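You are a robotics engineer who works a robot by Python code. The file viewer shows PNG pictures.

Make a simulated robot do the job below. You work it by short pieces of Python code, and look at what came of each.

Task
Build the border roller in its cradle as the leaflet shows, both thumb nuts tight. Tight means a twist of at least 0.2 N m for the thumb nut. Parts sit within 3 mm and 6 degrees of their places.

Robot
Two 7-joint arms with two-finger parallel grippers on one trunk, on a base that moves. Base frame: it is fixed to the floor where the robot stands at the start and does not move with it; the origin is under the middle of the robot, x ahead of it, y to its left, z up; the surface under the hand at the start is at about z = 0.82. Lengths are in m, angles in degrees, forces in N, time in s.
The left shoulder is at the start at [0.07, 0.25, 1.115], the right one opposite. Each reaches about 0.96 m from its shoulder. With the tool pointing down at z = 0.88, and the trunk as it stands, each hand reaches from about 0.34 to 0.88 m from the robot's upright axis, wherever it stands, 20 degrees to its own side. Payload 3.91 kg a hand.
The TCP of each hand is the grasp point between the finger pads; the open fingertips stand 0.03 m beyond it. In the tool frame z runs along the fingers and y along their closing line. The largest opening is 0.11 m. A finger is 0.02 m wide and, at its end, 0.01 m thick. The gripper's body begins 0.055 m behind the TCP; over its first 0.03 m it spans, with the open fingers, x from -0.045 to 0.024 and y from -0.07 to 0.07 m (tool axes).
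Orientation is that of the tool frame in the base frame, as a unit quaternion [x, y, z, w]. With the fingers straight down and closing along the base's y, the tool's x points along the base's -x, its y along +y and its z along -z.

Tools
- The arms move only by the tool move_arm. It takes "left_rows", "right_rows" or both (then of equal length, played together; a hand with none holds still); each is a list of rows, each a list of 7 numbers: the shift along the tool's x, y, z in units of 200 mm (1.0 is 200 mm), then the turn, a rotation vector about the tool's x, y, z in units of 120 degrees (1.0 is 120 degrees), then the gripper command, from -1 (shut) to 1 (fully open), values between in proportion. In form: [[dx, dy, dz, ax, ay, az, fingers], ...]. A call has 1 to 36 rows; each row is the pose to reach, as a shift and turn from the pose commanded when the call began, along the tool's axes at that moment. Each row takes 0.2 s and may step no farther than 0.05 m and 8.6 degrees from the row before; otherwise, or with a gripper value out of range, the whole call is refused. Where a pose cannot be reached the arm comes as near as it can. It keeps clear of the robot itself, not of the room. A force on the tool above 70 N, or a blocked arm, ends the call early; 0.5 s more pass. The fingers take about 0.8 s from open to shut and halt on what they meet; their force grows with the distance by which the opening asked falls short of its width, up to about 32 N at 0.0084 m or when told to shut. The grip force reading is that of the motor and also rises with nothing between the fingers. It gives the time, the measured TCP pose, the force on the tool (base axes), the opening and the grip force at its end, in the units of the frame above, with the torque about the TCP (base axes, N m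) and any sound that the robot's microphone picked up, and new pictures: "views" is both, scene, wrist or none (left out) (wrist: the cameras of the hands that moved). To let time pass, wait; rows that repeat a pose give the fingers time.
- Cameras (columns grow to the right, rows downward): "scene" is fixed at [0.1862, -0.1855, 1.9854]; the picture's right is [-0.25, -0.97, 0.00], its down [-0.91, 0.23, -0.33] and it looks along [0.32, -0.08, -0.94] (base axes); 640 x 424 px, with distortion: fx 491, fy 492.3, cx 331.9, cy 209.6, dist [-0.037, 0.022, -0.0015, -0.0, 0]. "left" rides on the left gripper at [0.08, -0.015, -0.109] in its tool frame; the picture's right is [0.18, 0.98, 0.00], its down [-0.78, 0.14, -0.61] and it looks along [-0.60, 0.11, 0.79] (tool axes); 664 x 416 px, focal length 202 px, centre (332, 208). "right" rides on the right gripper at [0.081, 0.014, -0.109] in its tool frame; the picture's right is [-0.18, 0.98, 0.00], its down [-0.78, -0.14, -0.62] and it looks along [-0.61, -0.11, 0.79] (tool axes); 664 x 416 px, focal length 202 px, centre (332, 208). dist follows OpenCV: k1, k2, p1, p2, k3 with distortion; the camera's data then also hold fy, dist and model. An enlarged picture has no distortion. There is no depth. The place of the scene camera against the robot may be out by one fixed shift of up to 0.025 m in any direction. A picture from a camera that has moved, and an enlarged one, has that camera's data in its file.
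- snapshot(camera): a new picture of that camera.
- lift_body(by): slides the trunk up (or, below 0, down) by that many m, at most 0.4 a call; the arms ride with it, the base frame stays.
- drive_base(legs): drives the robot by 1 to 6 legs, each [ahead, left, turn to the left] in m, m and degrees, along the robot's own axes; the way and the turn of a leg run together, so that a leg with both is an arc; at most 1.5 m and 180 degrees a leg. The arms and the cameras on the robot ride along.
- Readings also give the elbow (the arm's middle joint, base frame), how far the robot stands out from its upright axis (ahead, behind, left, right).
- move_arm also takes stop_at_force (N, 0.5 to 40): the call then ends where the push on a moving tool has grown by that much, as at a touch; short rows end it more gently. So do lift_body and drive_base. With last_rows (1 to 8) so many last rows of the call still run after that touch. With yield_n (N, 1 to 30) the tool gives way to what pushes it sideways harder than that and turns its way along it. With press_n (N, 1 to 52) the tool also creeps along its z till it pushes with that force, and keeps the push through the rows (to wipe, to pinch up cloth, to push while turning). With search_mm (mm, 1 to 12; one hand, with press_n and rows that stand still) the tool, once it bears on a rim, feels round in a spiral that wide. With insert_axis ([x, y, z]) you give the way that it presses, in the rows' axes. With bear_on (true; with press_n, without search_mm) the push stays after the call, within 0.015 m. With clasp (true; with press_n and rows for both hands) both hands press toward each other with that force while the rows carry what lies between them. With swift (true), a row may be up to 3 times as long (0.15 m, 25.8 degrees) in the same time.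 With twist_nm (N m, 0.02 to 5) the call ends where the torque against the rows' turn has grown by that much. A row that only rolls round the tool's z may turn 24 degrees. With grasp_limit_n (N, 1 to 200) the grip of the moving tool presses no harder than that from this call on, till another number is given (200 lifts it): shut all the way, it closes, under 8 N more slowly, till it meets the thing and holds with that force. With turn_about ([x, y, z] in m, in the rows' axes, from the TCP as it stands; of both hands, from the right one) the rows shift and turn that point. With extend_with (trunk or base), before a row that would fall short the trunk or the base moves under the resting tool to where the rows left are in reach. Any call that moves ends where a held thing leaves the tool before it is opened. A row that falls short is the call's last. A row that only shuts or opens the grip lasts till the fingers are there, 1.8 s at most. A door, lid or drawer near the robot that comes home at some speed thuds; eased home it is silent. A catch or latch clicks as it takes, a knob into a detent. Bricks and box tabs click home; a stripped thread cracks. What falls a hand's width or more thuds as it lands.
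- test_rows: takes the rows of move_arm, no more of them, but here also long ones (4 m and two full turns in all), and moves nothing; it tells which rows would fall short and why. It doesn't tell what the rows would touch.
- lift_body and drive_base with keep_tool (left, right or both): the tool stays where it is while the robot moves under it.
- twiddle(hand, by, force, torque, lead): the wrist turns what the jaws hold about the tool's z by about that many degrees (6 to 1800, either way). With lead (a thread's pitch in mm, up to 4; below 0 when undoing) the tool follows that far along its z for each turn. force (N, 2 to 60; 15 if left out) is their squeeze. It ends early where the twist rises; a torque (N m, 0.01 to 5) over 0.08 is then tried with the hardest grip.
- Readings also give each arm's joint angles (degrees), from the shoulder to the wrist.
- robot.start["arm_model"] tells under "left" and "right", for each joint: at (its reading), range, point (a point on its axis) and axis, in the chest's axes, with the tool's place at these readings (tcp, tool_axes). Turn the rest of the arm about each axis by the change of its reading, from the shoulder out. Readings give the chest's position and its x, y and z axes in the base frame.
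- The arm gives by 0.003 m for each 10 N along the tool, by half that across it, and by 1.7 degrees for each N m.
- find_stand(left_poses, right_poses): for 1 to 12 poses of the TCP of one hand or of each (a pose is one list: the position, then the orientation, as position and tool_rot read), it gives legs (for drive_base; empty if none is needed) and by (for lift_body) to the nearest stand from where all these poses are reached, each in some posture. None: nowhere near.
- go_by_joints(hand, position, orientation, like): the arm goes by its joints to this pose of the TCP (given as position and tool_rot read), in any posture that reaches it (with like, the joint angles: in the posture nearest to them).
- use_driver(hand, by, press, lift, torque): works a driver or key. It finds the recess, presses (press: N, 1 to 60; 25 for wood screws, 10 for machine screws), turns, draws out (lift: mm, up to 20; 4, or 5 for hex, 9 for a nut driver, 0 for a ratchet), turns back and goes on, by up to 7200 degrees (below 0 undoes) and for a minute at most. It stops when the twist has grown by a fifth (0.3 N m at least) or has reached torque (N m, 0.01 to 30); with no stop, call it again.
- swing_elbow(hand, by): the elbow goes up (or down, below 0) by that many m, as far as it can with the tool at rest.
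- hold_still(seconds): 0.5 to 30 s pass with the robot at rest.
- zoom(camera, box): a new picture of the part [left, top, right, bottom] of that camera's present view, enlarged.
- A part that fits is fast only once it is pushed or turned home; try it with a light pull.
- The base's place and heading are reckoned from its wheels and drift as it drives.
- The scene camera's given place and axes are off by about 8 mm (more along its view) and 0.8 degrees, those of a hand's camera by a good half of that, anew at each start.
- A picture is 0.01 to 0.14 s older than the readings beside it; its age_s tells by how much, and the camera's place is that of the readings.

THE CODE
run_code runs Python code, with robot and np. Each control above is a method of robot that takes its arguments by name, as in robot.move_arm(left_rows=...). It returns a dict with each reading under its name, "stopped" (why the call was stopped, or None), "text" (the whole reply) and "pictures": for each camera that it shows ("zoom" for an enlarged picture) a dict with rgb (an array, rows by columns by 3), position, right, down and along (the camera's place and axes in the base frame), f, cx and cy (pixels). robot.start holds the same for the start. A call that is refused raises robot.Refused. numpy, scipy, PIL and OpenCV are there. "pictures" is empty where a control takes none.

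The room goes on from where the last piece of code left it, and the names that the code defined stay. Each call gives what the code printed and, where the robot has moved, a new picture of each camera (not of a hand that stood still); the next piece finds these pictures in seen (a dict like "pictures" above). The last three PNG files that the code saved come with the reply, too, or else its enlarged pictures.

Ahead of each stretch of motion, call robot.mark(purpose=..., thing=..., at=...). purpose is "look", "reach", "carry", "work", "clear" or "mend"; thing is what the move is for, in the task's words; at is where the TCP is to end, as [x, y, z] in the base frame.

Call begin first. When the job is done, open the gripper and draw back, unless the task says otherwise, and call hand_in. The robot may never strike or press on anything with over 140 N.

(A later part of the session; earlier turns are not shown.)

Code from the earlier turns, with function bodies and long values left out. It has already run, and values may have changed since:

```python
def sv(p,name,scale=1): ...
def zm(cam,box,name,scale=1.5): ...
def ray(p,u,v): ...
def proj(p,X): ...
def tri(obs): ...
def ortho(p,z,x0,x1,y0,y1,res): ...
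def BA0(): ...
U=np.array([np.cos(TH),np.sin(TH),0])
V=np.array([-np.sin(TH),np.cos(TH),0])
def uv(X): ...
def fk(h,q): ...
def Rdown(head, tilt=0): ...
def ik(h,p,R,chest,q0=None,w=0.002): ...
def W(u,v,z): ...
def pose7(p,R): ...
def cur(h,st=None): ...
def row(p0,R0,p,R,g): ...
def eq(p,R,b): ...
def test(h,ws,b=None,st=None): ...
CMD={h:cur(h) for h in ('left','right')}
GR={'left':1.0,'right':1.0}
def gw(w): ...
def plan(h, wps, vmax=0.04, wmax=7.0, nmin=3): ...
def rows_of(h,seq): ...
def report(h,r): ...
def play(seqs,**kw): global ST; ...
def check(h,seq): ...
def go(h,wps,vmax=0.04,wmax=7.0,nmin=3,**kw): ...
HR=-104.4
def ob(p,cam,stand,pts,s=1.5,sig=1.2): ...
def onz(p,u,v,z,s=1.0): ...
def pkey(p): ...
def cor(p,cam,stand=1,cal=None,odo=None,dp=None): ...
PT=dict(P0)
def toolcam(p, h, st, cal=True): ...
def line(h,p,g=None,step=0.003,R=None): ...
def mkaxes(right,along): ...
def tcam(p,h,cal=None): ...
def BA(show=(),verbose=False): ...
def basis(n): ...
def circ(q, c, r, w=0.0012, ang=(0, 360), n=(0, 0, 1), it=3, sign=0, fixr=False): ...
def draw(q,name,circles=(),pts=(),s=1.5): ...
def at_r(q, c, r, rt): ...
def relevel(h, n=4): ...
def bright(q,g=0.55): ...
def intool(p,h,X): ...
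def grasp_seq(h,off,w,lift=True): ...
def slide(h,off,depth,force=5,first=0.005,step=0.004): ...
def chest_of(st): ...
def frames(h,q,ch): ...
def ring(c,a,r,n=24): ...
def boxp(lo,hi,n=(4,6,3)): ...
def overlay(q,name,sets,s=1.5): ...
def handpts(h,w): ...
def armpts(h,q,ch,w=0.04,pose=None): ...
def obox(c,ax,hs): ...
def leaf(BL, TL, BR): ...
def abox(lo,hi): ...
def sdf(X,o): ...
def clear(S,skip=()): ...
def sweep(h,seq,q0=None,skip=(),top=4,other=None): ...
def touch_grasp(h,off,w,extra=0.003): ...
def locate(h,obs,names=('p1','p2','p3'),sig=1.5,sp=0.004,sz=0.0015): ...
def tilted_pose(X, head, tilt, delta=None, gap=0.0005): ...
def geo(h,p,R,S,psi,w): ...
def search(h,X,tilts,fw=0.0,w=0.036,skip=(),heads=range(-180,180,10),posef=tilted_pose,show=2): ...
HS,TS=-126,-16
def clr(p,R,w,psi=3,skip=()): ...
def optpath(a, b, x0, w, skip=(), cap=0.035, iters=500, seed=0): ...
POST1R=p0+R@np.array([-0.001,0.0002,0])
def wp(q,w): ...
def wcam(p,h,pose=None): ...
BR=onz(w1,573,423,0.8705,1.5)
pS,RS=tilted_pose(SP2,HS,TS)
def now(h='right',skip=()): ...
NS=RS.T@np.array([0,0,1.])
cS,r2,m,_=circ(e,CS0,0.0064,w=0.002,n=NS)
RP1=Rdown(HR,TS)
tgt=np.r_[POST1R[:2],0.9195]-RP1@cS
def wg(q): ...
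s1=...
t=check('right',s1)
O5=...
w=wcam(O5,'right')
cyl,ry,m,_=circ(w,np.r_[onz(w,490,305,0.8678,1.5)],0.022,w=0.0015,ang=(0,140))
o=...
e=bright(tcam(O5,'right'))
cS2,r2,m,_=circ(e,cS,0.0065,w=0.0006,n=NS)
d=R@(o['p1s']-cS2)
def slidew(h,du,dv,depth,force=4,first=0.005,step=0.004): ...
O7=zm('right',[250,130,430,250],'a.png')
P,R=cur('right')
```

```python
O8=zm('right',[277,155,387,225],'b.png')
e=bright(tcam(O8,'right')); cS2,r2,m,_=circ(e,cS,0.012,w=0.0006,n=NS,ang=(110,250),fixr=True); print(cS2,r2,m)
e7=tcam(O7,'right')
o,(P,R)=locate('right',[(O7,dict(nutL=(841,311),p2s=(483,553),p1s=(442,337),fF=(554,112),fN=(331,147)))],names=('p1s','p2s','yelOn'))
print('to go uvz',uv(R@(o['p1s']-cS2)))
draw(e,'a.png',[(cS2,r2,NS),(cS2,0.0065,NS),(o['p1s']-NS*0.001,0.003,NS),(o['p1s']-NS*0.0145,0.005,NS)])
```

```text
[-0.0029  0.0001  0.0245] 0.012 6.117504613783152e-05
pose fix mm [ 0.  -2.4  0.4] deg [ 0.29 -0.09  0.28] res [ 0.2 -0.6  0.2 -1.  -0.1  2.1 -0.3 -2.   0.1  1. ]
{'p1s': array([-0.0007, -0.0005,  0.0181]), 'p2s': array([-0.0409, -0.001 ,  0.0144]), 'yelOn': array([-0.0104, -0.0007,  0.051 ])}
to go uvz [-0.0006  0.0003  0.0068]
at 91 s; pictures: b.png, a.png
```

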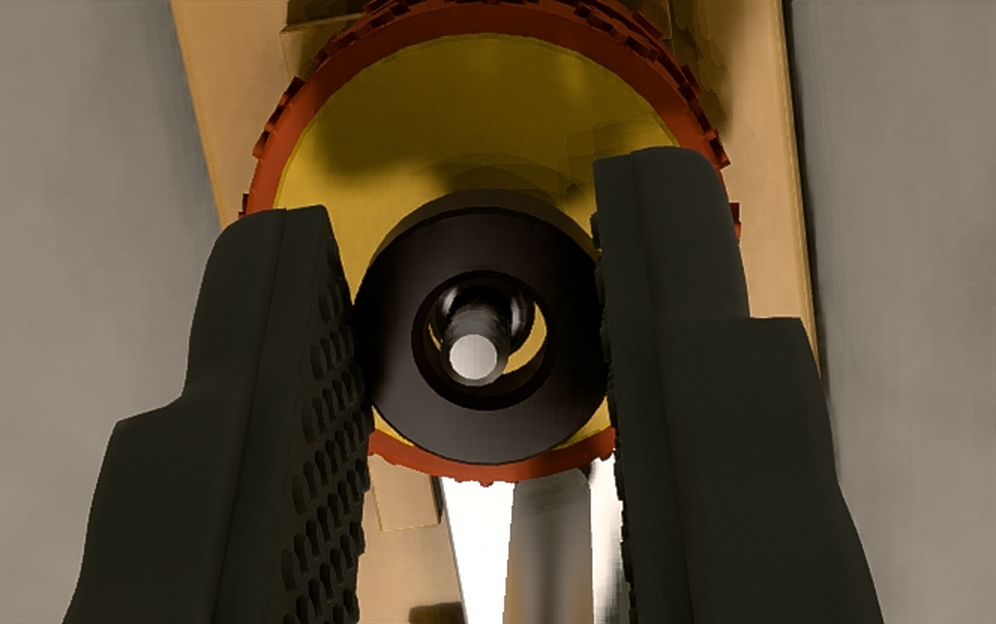

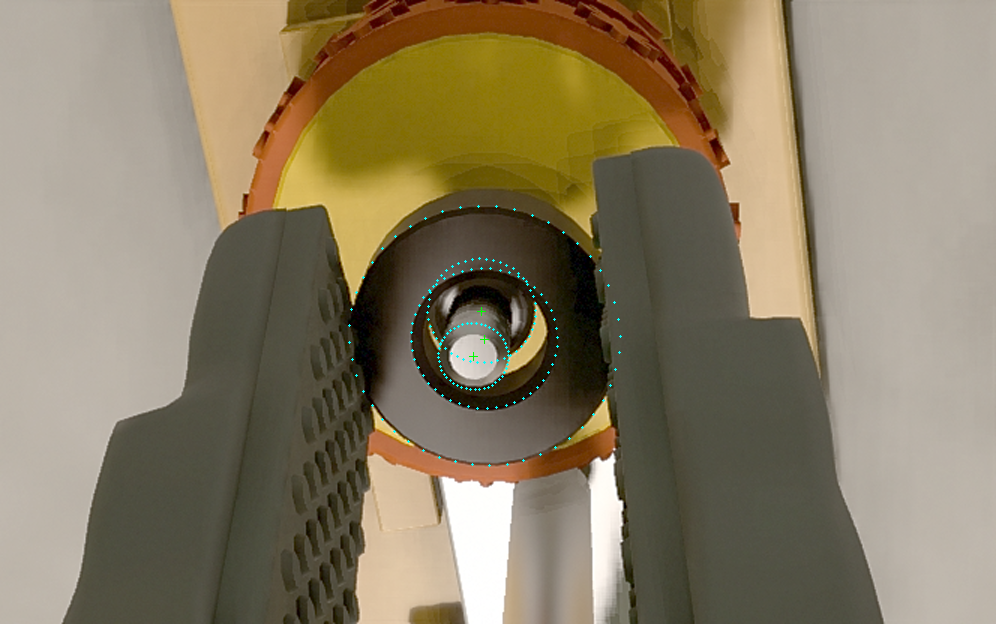

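```python
r=slidew('right',-0.0007,0.0005,0.023,force=6,first=0.001,step=0.003)
P,R=cur('right'); print('ring top',uv(P+R@cS))
O7=zm('right',[277,155,387,225],'a.png')
```

```text
right t 92.9 stop None | uvz [0.488  0.3852 0.8992] res mm [0.5 0.6 2.9] deg [ 0.12 -0.16 -0.3 ] F uvz [-0.5  0.4  4.8] M [0.02, 0.0, 0.03] w 0.0221 gf 31.8 q [84.9, -5.9, -89.6, 82.1, -101.5, 75.1, 22.2]
    ["right joints allow a turn about the tool's z of: [170.0, -190.0]"]
ring top [0.4882 0.389  0.8748]
at 93 s; pictures: scene, right, a.png
```

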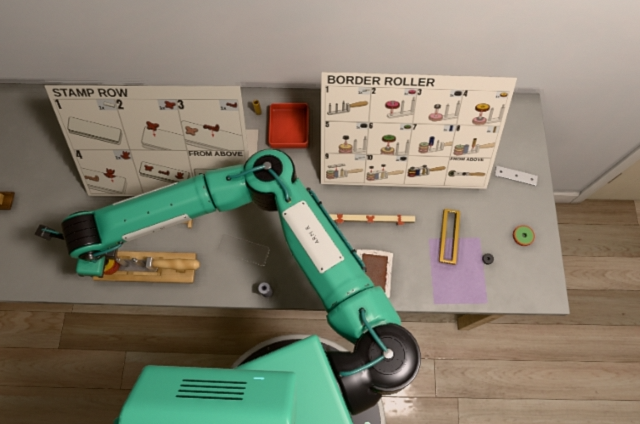

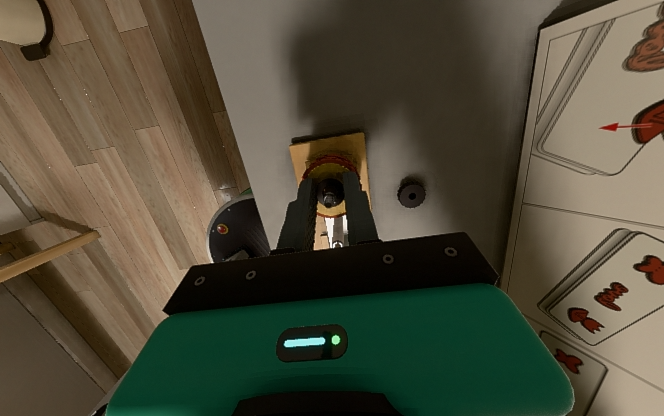

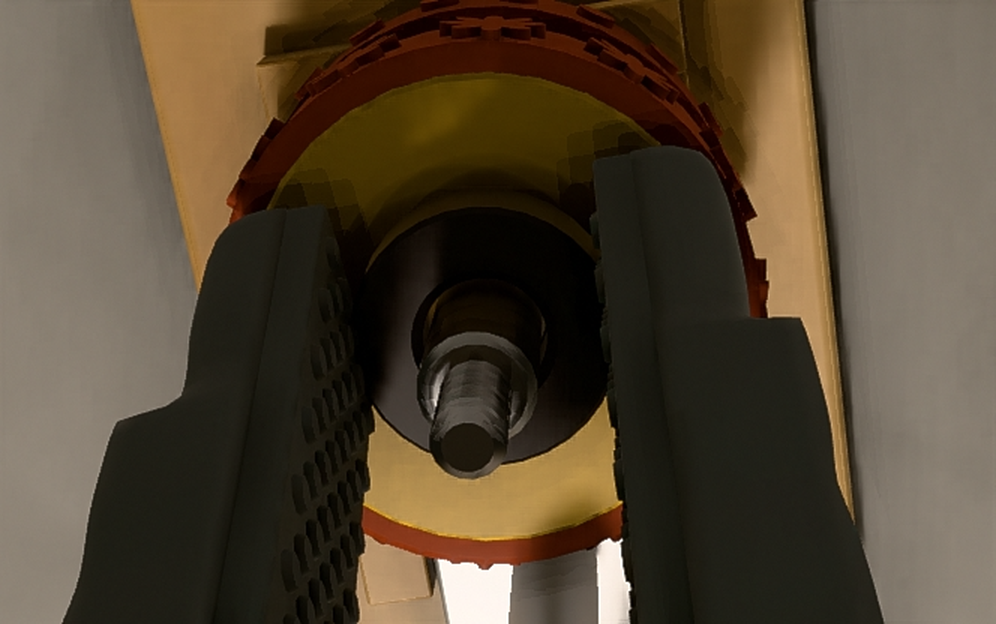

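```python
p0,R=CMD['right']; pr=p0+[0,0,0.0028]
rel=[(pr,R,gw(0.04))]*3
save=CMD['right']; CMD['right']=(pr,R); GR['right']=gw(0.04)
G=PT['green']
s=rel+plan('right',[(pr+[0,0,0.045],R,gw(0.04)),(W(0.49,0.28,0.975),Rdown(HR,-12),gw(0.05)),(W(0.53,-0.2,0.97),Rdown(HR,-4),gw(0.07)),(np.r_[G[:2],0.925]+0.03*V,Rdown(HR),gw(0.072)),(np.r_[G[:2],0.864],Rdown(HR),gw(0.072))],vmax=0.04)
CMD['right']=save
sweep('right',s); t=check('right',s); print(t)
if 'every row' in t:
    robot.mark(purpose='reach',thing='green wheel',at=[G[0],G[1],0.851])
    r=play({'right':s})
    Q1=zm('right',[272,145,392,225],'a.png'); zm('scene',[88,232,195,303],'c.png')
    e=bright(tcam(Q1,'right')); c,r_,m,_=circ(e,onz(wcam(Q1,'right'),498,312,0.832,1.5)*0+np.array([0,0,0.032]),0.022,w=0.005,it=5); print(c,r_,m,at_r(e,c,r_,0.0222)); draw(e,'b.png',[(c,r_)])
```

```text
right 32 rows; ik err 0.011 end q [  88.  123. -100.  106.  -92.   79.  -84.] [(('fing', 'handle'), 62, 9), (('body', 'handle'), 68, 0), (('fing', 'rail'), 71, 23), (('fing', 'roll'), 74, 13)]
right hand would fall short: row 19, 20 (row 19: joint 4 at its end (1 is at the shoulder); short by 0.011 m and 0.0 degrees; another posture of the arm reaches the last pose; with extend_with the robot looks for a place from which the rows are in reach)
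at 93 s; pictures: scene
```

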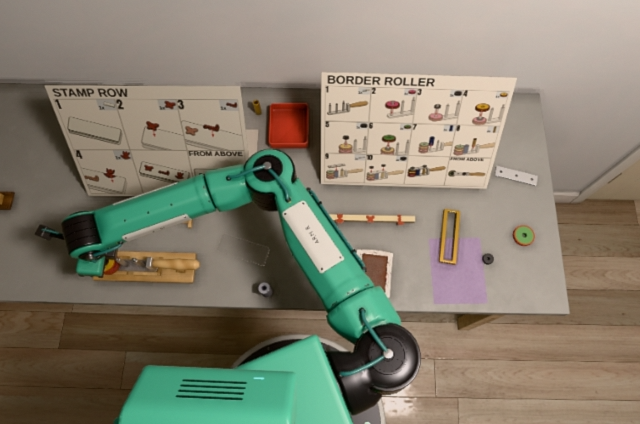

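```python
CMD['right']=(pr,R); GR['right']=gw(0.04)
s=rel+plan('right',[(pr+[0,0,0.045],R,gw(0.04)),(W(0.50,0.28,0.975),Rdown(HR,-12),gw(0.05)),(W(0.59,-0.2,0.97),Rdown(HR,-4),gw(0.07)),(np.r_[G[:2],0.925]+0.03*V,Rdown(HR),gw(0.072)),(np.r_[G[:2],0.864],Rdown(HR),gw(0.072))],vmax=0.04)
CMD['right']=save
sweep('right',s); t=check('right',s); print(t)
if 'every row' in t:
    robot.mark(purpose='reach',thing='green wheel',at=[G[0],G[1],0.851])
    r=play({'right':s})
    Q1=zm('right',[272,145,392,225],'a.png'); zm('scene',[88,232,195,303],'c.png')
    e=bright(tcam(Q1,'right')); c,r_,m,_=circ(e,np.array([0,0,0.032]),0.022,w=0.004,it=5); print(c,r_,m,at_r(e,c,r_,0.0222)); draw(e,'b.png',[(c,r_)])
```

```text
right 33 rows; ik err 0.0 end q [  88.  123. -100.  106.  -92.   79.  -84.] [(('fing', 'handle'), 62, 9), (('body', 'handle'), 68, 0), (('fing', 'rail'), 70, 24), (('fing', 'ink'), 86, 22)]
every row is in reach
right t 100.0 stop None | uvz [ 0.5716 -0.6104  0.8676] res mm [-0.9 -1.4  3.6] deg [ 0.07 -0.09  0.02] F uvz [ 0.1 -0.1  1. ] M [0.02, -0.02, -0.06] w 0.0711 gf 0.1 q [88.7, 123.8, -99.8, 106.9, -92.5, 79.3, -83.5]
    ["right joints allow a turn about the tool's z of: [250.0, -80.0]"]
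[ 0.0008 -0.0009  0.032 ] 0.023232011999104366 0.00016215553153890554 [ 0.0044 -0.0001  0.0257]
at 100 s; pictures: scene, right, a.png, c.png, b.png
```

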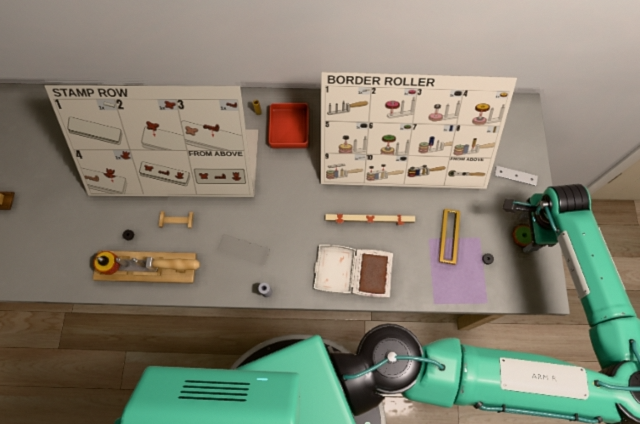

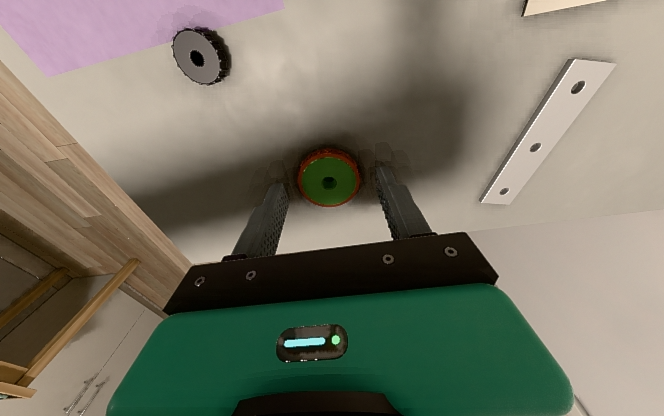

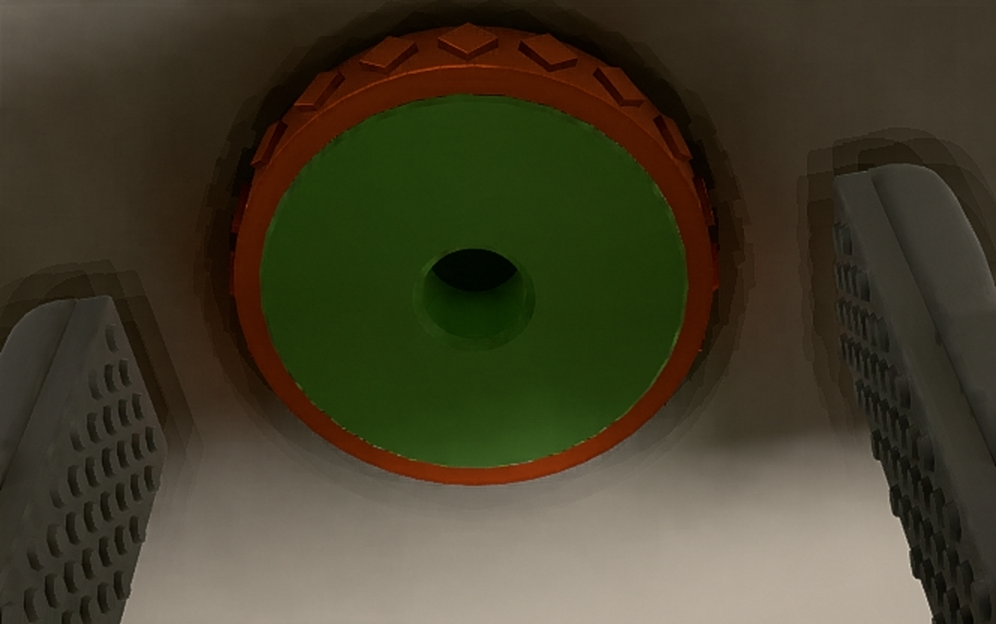

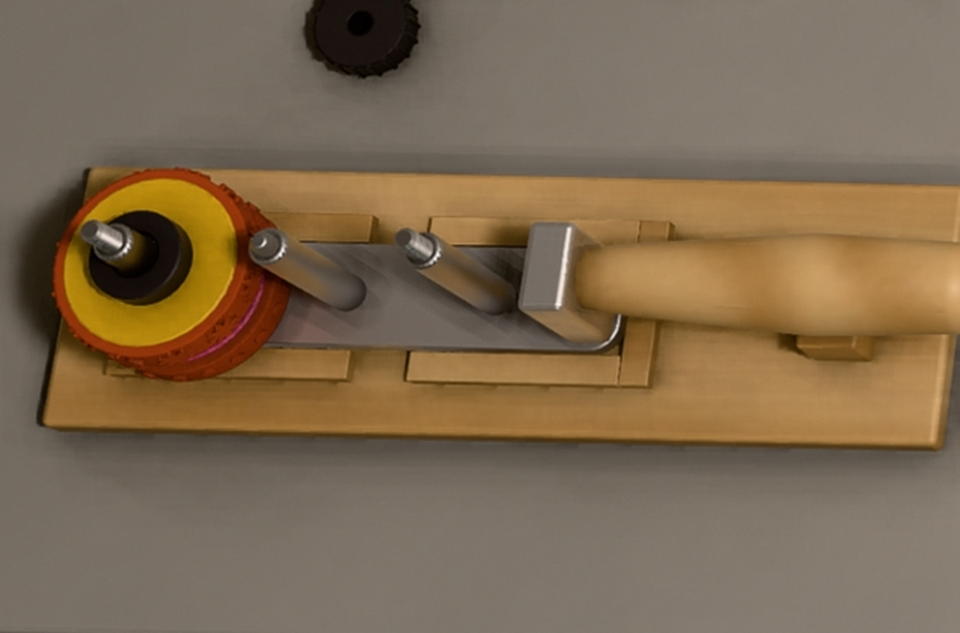

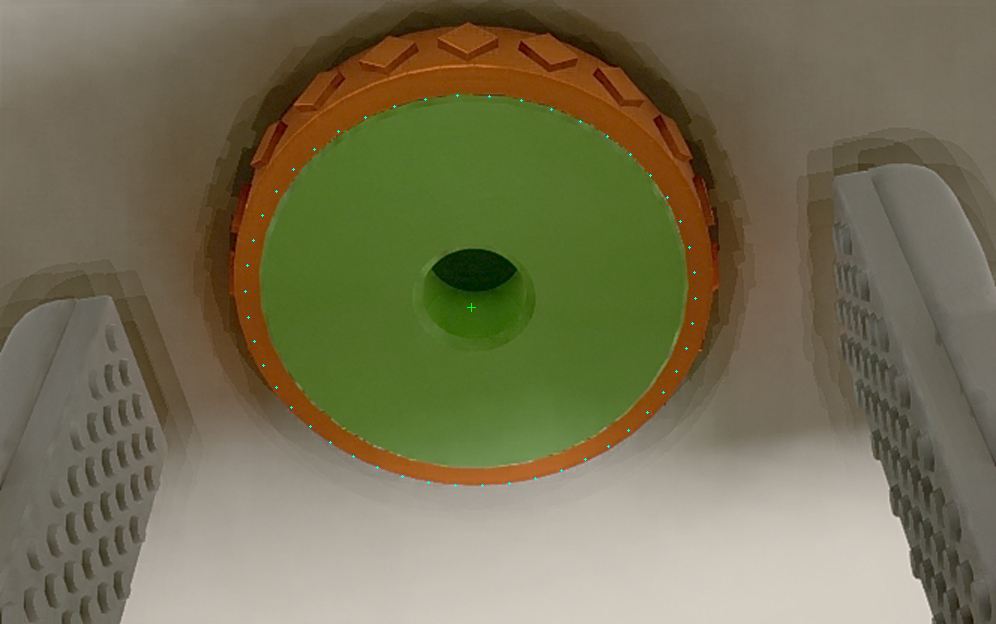

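```python
c,r_,m,_=circ(e,onz(e,474,299,0.035,1.5),0.022,w=0.0008); print(c,r_,m,at_r(e,c,r_,0.0222)); cg=at_r(e,c,r_,0.0222); draw(e,'a.png',[(c,r_)])
Q2=zm('right',[450,45,650,215],'b.png'); Q3=zm('right',[145,20,255,95],'c.png'); PQ=cur('right')
```

```text
[ 0.0003 -0.0007  0.035 ] 0.022501291311049134 4.8389399690564744e-05 [ 0.0014 -0.0004  0.0331]
at 100 s; pictures: a.png, b.png, c.png
```

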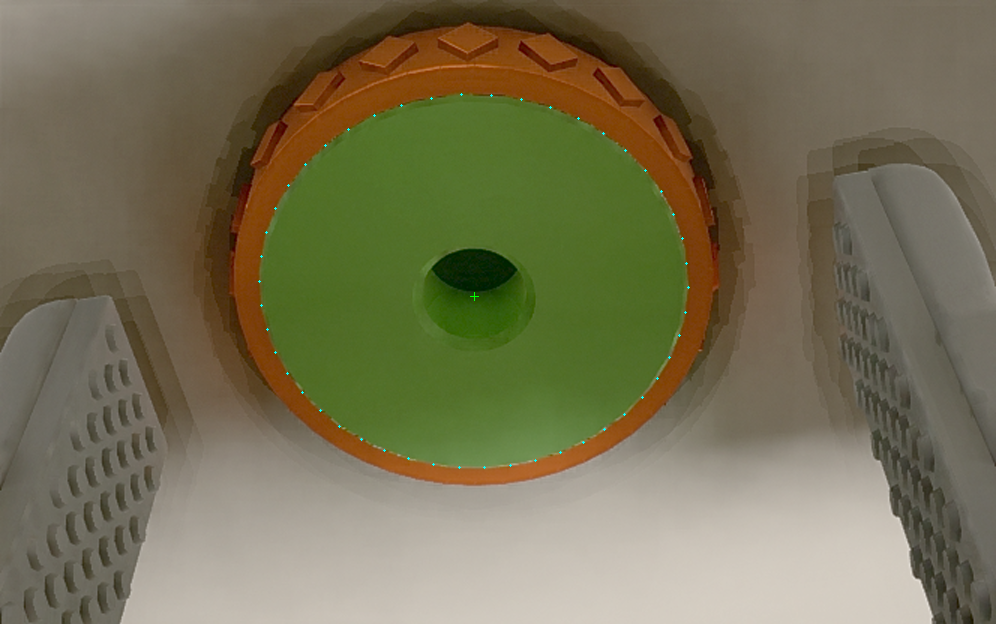

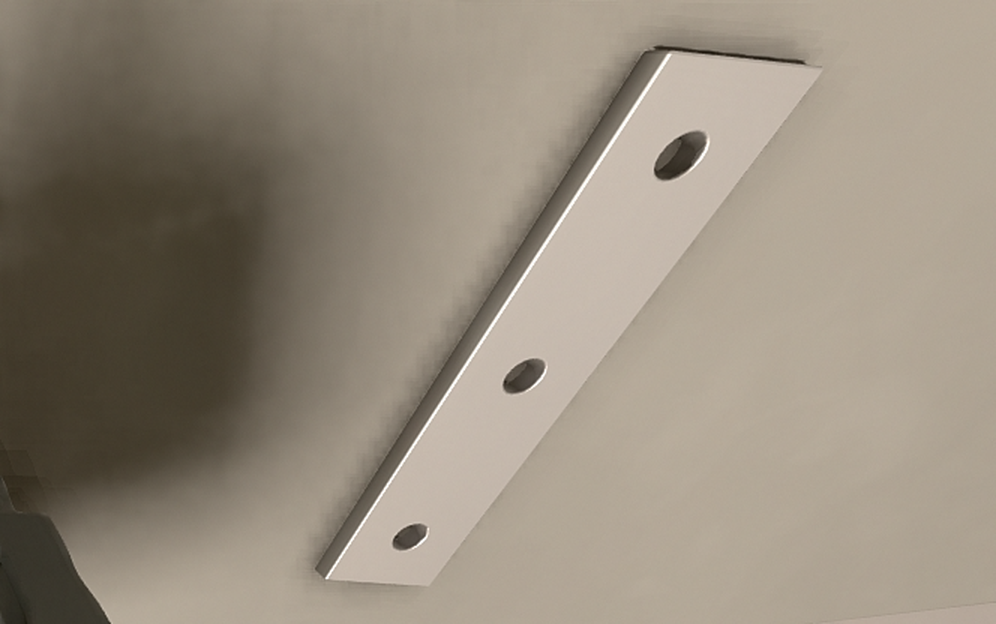

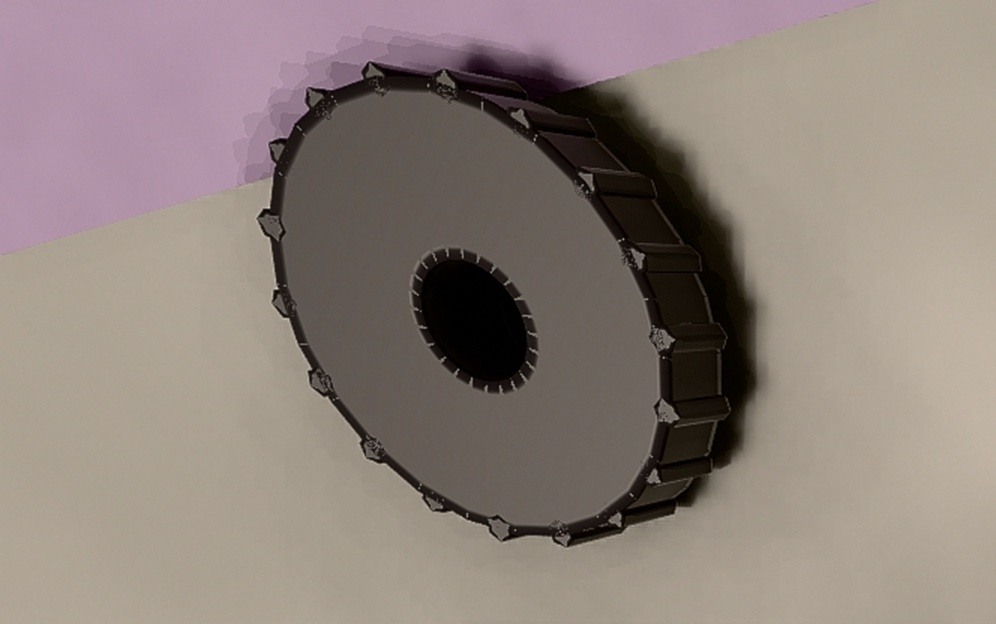

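```python
def touch_grasp(h,off,w,extra=0.003,lift=(0.002,0.006,0.012)):
    p0,R=CMD[h]; off=np.array(off); pxy=p0+R@(off*[1,1,0]); zt=R[:,2]; g=min(GR[h],gw(w+0.011))
    ds=np.r_[off[2]*0.4,off[2]-0.003,np.arange(off[2]-0.0015,off[2]+extra+1e-6,0.0015)]
    seq=[(pxy+zt*d,R,g) for d in ds]; pe=seq[-1][0]-zt*0.0004
    seq+=[(pe,R,gw(w+0.002)),(pe,R,gw(w-0.005)),(pe,R,-1),(pe,R,-1),(pe,R,-1)]+[(pe+[0,0,d],R,-1) for d in lift]
    r=play({h:seq},stop_at_force=3,last_rows=5+len(lift))
    CMD[h]=(np.r_[pxy[:2],cur(h)[0][2]],R)
    return r
r=touch_grasp('right',[0.0005,-0.0006,0.0165],0.052)
Q4=zm('right',[272,150,392,230],'a.png')
e=bright(tcam(Q4,'right')); cg,r_,m,_=circ(e,np.array([0,0,0.0183]),0.0223,w=0.0012); print(cg,r_,m); draw(e,'a.png',[(cg,r_)])
if abs(cg[0])<0.0025 and abs(r_-0.0223)<0.0004 and r['right_width']>0.048:
    p0,R=CMD['right']; tgt=np.r_[POST1R[:2],0.942]-R@(cg*[1,1,0])
    s=plan('right',[(p0+[0,0,0.05]+0.01*V,R,-1),(W(0.59,-0.22,0.965),R,-1),(W(0.495,0.28,0.965),R,-1),(tgt,R,-1)],vmax=0.04)
    sweep('right',[(p,R_,gw(0.05)) for p,R_,g in s]); t=check('right',s); print(t)
    if 'every row' in t:
        robot.mark(purpose='carry',thing='green wheel',at=[tgt[0],tgt[1],0.906])
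        r=play({'right':s}); Q5=zm('right',[257,110,407,230],'b.png'); Q6=zm('right',[287,200,397,270],'c.png')
```

```text
right t 104.9 stop None | uvz [ 0.5714 -0.6079  0.8619] res mm [-0.5  0.7  5. ] deg [-0.07  0.09  0.02] F uvz [ 0.3 -0.1 -0.4] M [-0.02, 0.02, 0.01] w 0.0508 gf 31.5 q [87.7, 123.6, -100.1, 107.1, -92.3, 78.1, -83.1]
    ["right joints allow a turn about the tool's z of: [250.0, -80.0]", 'a touch in row 6; it went on from row 7']
[-0.0005  0.0002  0.0183] 0.022428934273073756 5.2791482413419924e-05
right 29 rows; ik err 0.0 end q [ 90. -15. -89.  67. -91.  91.  15.] [(('fing', 'handle'), 52, 25), (('fing', 'rail'), 67, 7), (('fing', 'ink'), 83, 9), (('fing', 'roll'), 87, 18)]
every row is in reach
right t 111.8 stop None | uvz [0.4891 0.3904 0.9439] res mm [2.  1.5 1.9] deg [-0.07  0.09  0.02] F uvz [-0.3  1.3 -1. ] M [0.0, 0.02, -0.02] w 0.0508 gf 31.9 q [89.8, -14.4, -87.9, 68.0, -91.1, 91.8, 15.6]
    ["right joints allow a turn about the tool's z of: [160.0, -180.0]"]
at 112 s; pictures: scene, right, a.png, b.png, c.png
```

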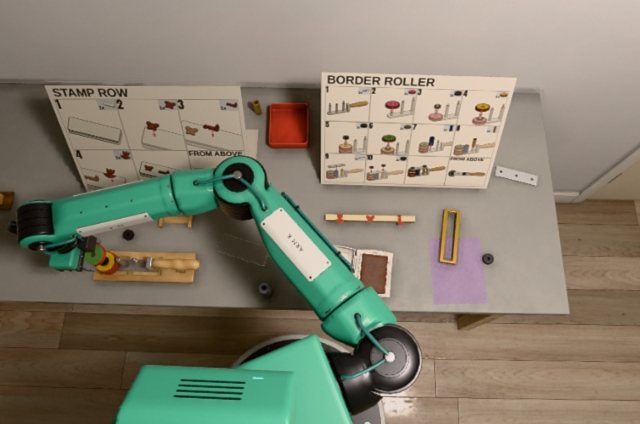

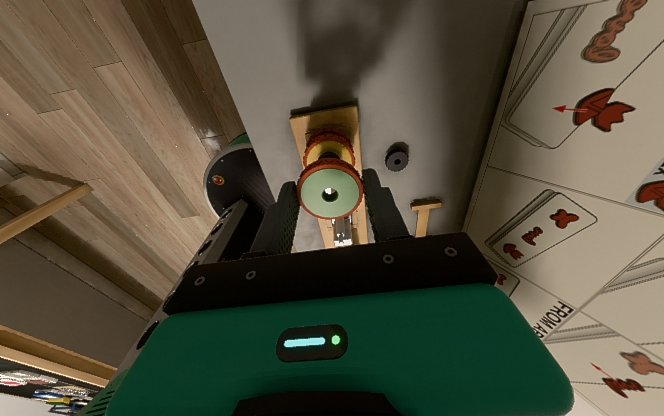

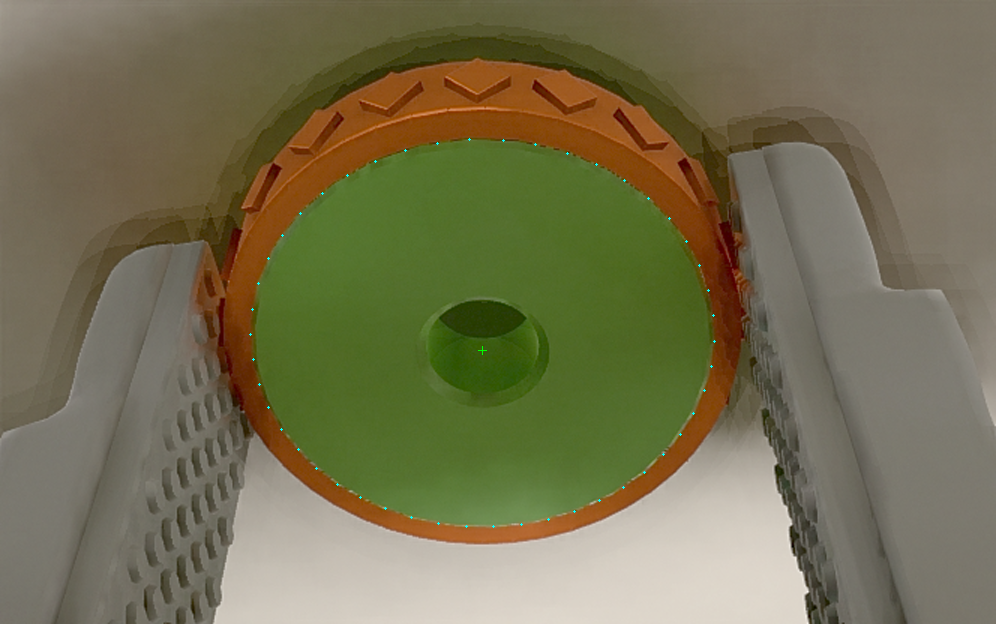

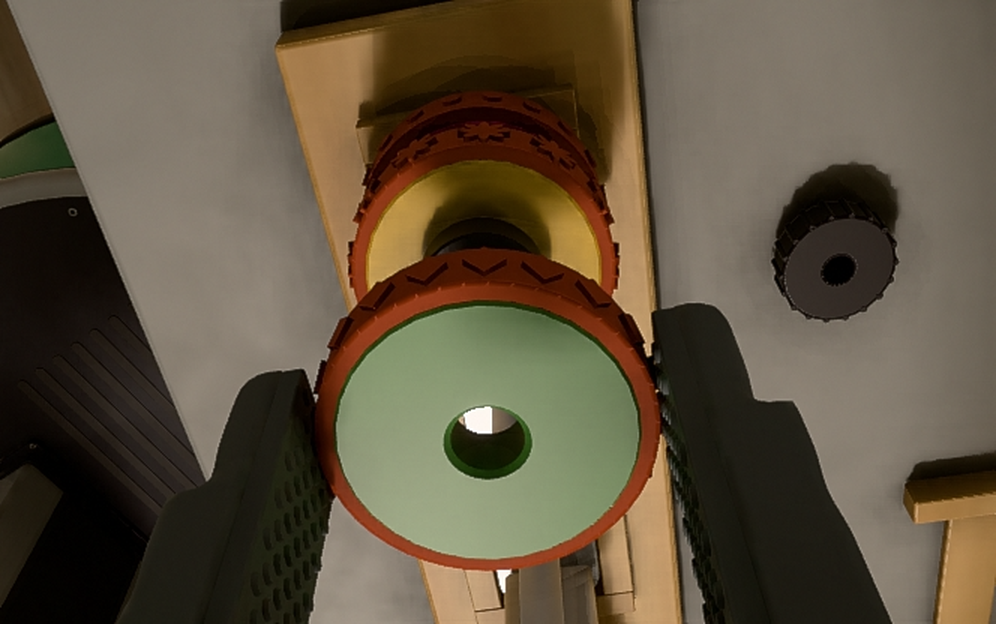

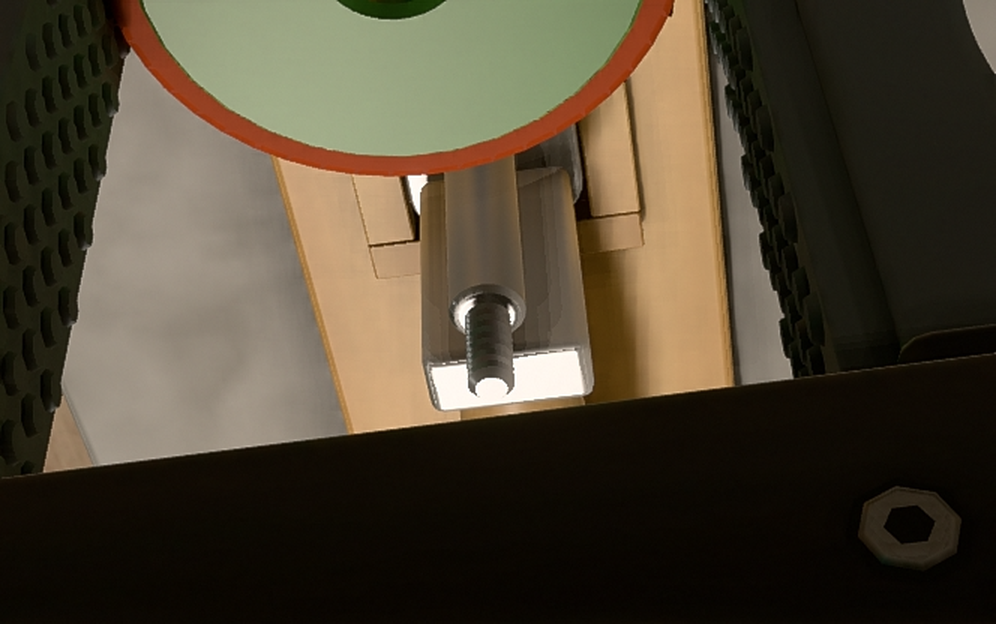

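```python
e=tcam(Q5,'right'); cp,rp,m,_=circ(e,onz(e,484,268,0.076,1.5),0.0222,w=0.0012,ang=(-85,85)); print('yellow',cp,rp,m)
o,(P,R)=locate('right',[(Q5,dict(fF=(574,87),fN=(357,125),nutL=(838,269),yelOn=tuple(proj(e,cp)[0]*1.5))),(Q6,dict(p3s=(491,388)))],names=('p1s','p3s','yelOn'))
d=uv(R@(o['p1s']-cg)); print(d)
if np.abs(d[:2]).max()<0.005:
    r=slidew('right',d[0],d[1],0.0415,force=5,first=0.006); Q7=zm('right',[272,150,392,230],'a.png')
```

```text
yellow [-0.0008 -0.0008  0.076 ] 0.021711706034263645 0.00015006123926771323
pose fix mm [-0.1 -2.5  0.3] deg [ 0.16 -0.12  0.17] res [ 0.3 -1.7  0.2  0.5  0.7 -0.8 -0.6  2.8 -0.3 -0.6]
{'p1s': array([-0.0017, -0.0012,  0.0421]), 'p3s': array([-0.0813, -0.0024,  0.0425]), 'yelOn': array([-0.0018, -0.0012,  0.0764])}
[-0.0014 -0.0012 -0.0238]
right t 113.9 stop stopped in row 8 (right hand): the force on the tool changed by as much as was asked; the commanded pose now lies on the row's line, as far along as the tool got | uvz [0.4868 0.3876 0.9192] res mm [0. 0. 0.] deg [-0.07  0.09  0.02] F uvz [ 0.4 -0.4 -0.2] M [0.04, 0.0, 0.02] w 0.0508 gf 31.9 q [87.9, -14.1, -89.6, 68.7, -92.3, 90.0, 16.1]
    ["right joints allow a turn about the tool's z of: [150.0, -180.0]", "stopped in row 8 (right hand): the force on the tool changed by as much as was asked; the commanded pose now lies on the row's line, as far along as the tool got"]
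at 114 s; pictures: scene, right, a.png
```

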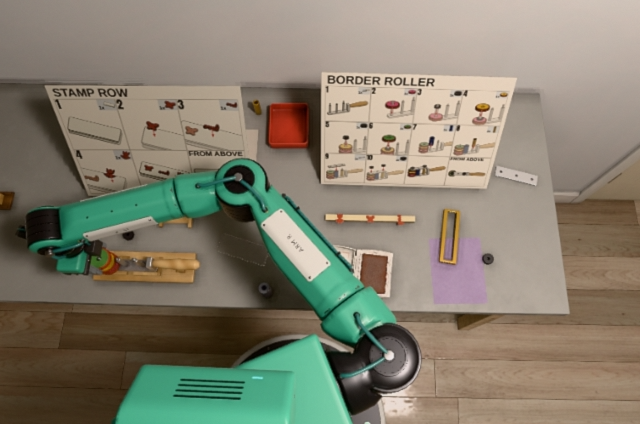

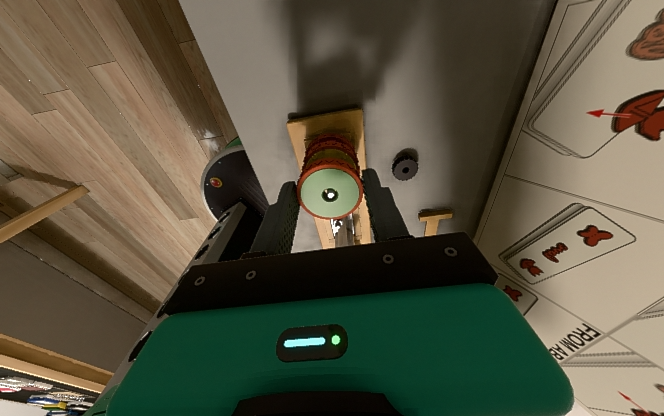

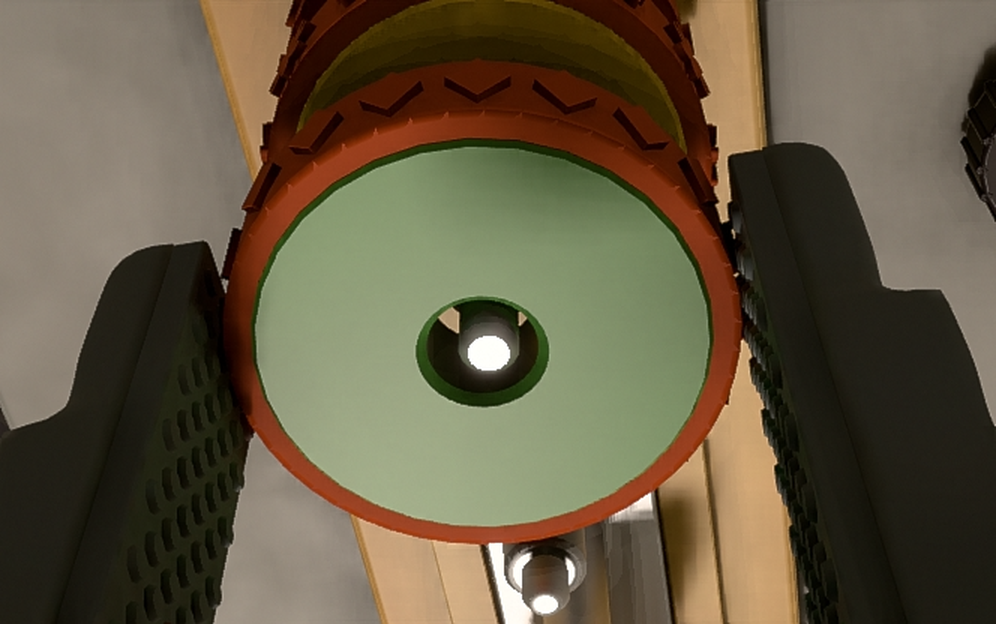

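```python
r=slidew('right',0.0008,0.0004,0.017,force=6,first=0.001,step=0.003); Q7=zm('right',[272,150,392,230],'a.png')
```

```text
right t 116.2 stop stopped in row 8 (right hand): the force on the tool changed by as much as was asked; the commanded pose now lies on the row's line, as far along as the tool got | uvz [0.4875 0.3888 0.9049] res mm [0. 0. 0.] deg [-0.07  0.09  0.02] F uvz [-0.1  0.5  0.2] M [0.01, 0.0, 0.0] w 0.0508 gf 31.4 q [87.0, -14.3, -90.5, 68.2, -92.9, 89.1, 15.8]
    ["right joints allow a turn about the tool's z of: [160.0, -180.0]", "stopped in row 8 (right hand): the force on the tool changed by as much as was asked; the commanded pose now lies on the row's line, as far along as the tool got"]
at 116 s; pictures: scene, right, a.png
```

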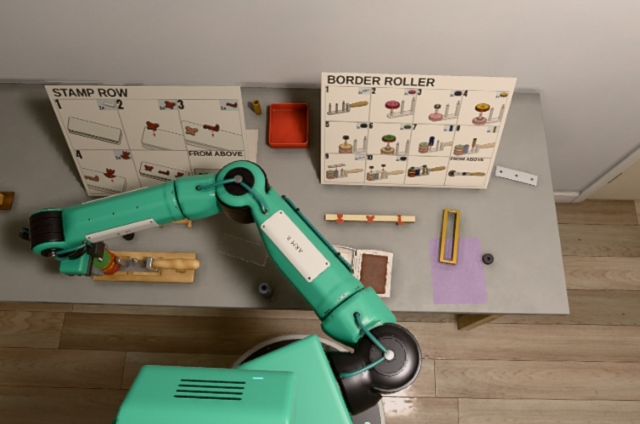

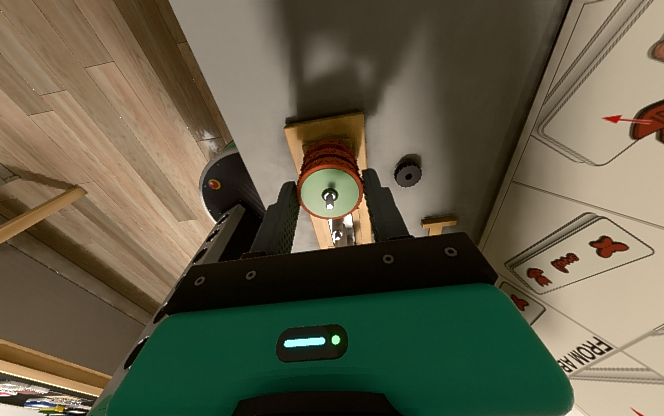

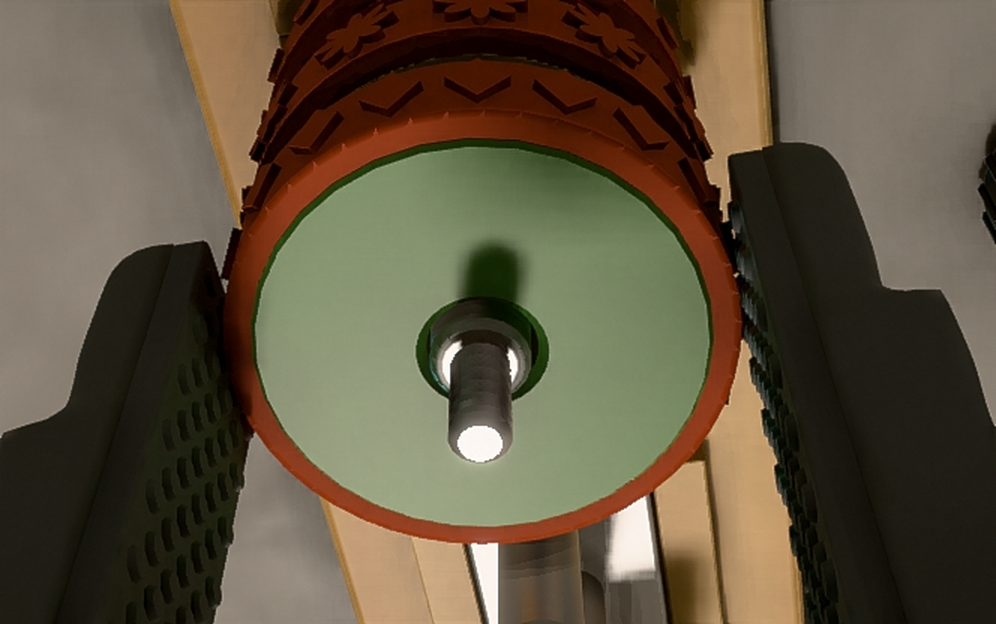

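```python
def brass_pose(X,head,tilt,depth=0.024):
    R=Rdown(head,tilt); return np.r_[X[:2],0.8705-depth/2]-R@np.array([0,0,0.03-depth/2]),R
for tilt in (0,-4,-8,-12):
    o=[]
    for head in range(-200,-90,10):
        p,R=brass_pose(BR,head,tilt); c=clr(p,R,0.03,psi=3,skip=('brass',)); k=min(c,key=c.get); o.append((head,k[0]+'-'+k[1],round(c[k]*1000)))
    print(tilt,o)
for q in ([0.86,-0.03,1.07,-194,0],[0.86,-0.03,1.07,-185,-5],[0.85,-0.03,1.10,-190,-5]):
    P,R=W(*q[:3]),Rdown(q[3],q[4]); c=clr(P,R,0.03); k=min(c,key=c.get)
    w=wcam(seen['right'],'right',(P,R)); print(q,k,round(c[k]*1000),np.round(proj(w,np.array([W(u,v,0.84) for u,v in [(0.92,0.3),(0.92,0.45),(0.97,0.45),(0.92,0.6),(0.93,-0.35),(0.93,-0.5),(0.97,-0.5)]]))).tolist())
```

```text
0 [(-200, 'cam-wall', -25), (-190, 'cam-wall', -27), (-180, 'cam-wall', -29), (-170, 'cam-wall', -28), (-160, 'cam-wall', -24), (-150, 'cam-wall', -17), (-140, 'cam-wall', -7), (-130, 'cam-wall', 6), (-120, 'body-wall', 13), (-110, 'body-wall', 15), (-100, 'body-wall', 14)]
-4 [(-200, 'cam-wall', -16), (-190, 'cam-wall', -19), (-180, 'cam-wall', -21), (-170, 'cam-wall', -21), (-160, 'cam-wall', -17), (-150, 'cam-wall', -11), (-140, 'cam-wall', -2), (-130, 'cam-wall', 9), (-120, 'body-wall', 15), (-110, 'fore-leafR', 15), (-100, 'body-wall', 13)]
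-8 [(-200, 'cam-wall', -8), (-190, 'cam-wall', -10), (-180, 'cam-wall', -13), (-170, 'cam-wall', -13), (-160, 'cam-wall', -10), (-150, 'cam-wall', -5), (-140, 'cam-wall', 3), (-130, 'fore-leafR', 10), (-120, 'fore-leafR', 8), (-110, 'fore-leafR', 6), (-100, 'fore-leafR', 4)]
-12 [(-200, 'drum-leafL', -3), (-190, 'drum-leafL', -3), (-180, 'cam-wall', -4), (-170, 'cam-wall', -4), (-160, 'cam-wall', -2), (-150, 'cam-wall', 2), (-140, 'fore-leafR', 7), (-130, 'fore-leafR', 3), (-120, 'fore-leafR', 1), (-110, 'fore-leafR', -2), (-100, 'fore-leafR', -3)]
[0.86, -0.03, 1.07, -194, 0] ('cam', 'wall') 28 [[117.0, 118.0], [37.0, 135.0], [2.0, 101.0], [-37.0, 150.0], [578.0, 14.0], [722.0, -16.0], [761.0, -73.0]]
[0.86, -0.03, 1.07, -185, -5] ('cam', 'wall') 33 [[114.0, 94.0], [17.0, 95.0], [-14.0, 54.0], [-79.0, 97.0], [555.0, 80.0], [662.0, 79.0], [689.0, 43.0]]
[0.85, -0.03, 1.1, -190, -5] ('cam', 'wall') 45 [[134.0, 106.0], [53.0, 115.0], [27.0, 82.0], [-24.0, 124.0], [545.0, 50.0], [658.0, 36.0], [681.0, -3.0]]
at 116 s; pictures: none, as the robot has not moved
```

```python
p0,R=CMD['right']; POST1R=p0+R@(cg*[1,1,0]); print(uv(POST1R))
GR['right']=gw(0.064)
s=plan('right',[(p0+[0,0,0.035],R,gw(0.064)),wp([0.51,0.32,0.985,-112,0],0.06),wp([0.62,0.12,1.07,-145,0],0.04),wp([0.74,0.0,1.10,-172,-1],0.032),wp([0.85,-0.03,1.10,-187,-3],0.032)],vmax=0.035)
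sweep('right',s); t=check('right',s); print(t)
if 'every row' in t:
    robot.mark(purpose='look',thing='ink roll',at=list(s[-1][0]))
    r=play({'right':[(p0,R,gw(0.064))]*2+s}); now()
    zm('right',[0,20,260,200],'a.png'); zm('right',[420,0,664,160],'b.png'); zm('scene',[88,232,195,303],'c.png')
```

```text
[0.4877 0.3883 0.9049]
right 21 rows; ik err 0.0 end q [100.  40. -82.  75. -88. 104.  52.] [(('cam', 'wall'), 40, 20), (('fing', 'leafL'), 48, 18), (('fing', 'leafR'), 52, 20), (('body', 'leafL'), 73, 18)]
every row is in reach
right t 121.6 stop None | uvz [ 0.8511 -0.0319  1.1028] res mm [ 1.1 -1.9  2.8] deg [-0.28  0.03  0.34] F uvz [ 0.   0.2 -0.4] M [0.01, -0.01, -0.01] w 0.0322 gf 0.2 q [102.5, 40.1, -85.0, 76.3, -86.4, 103.1, 52.3]
    ["right joints allow a turn about the tool's z of: [120.0, -220.0]"]
[(('cam', 'wall'), 39), (('fing', 'leafR'), 51), (('fing', 'leafL'), 60), (('body', 'leafR'), 77), (('body', 'leafL'), 79)] [ 0.6414 -0.3363  1.199 ]
at 122 s; pictures: scene, right, a.png, b.png, c.png
```

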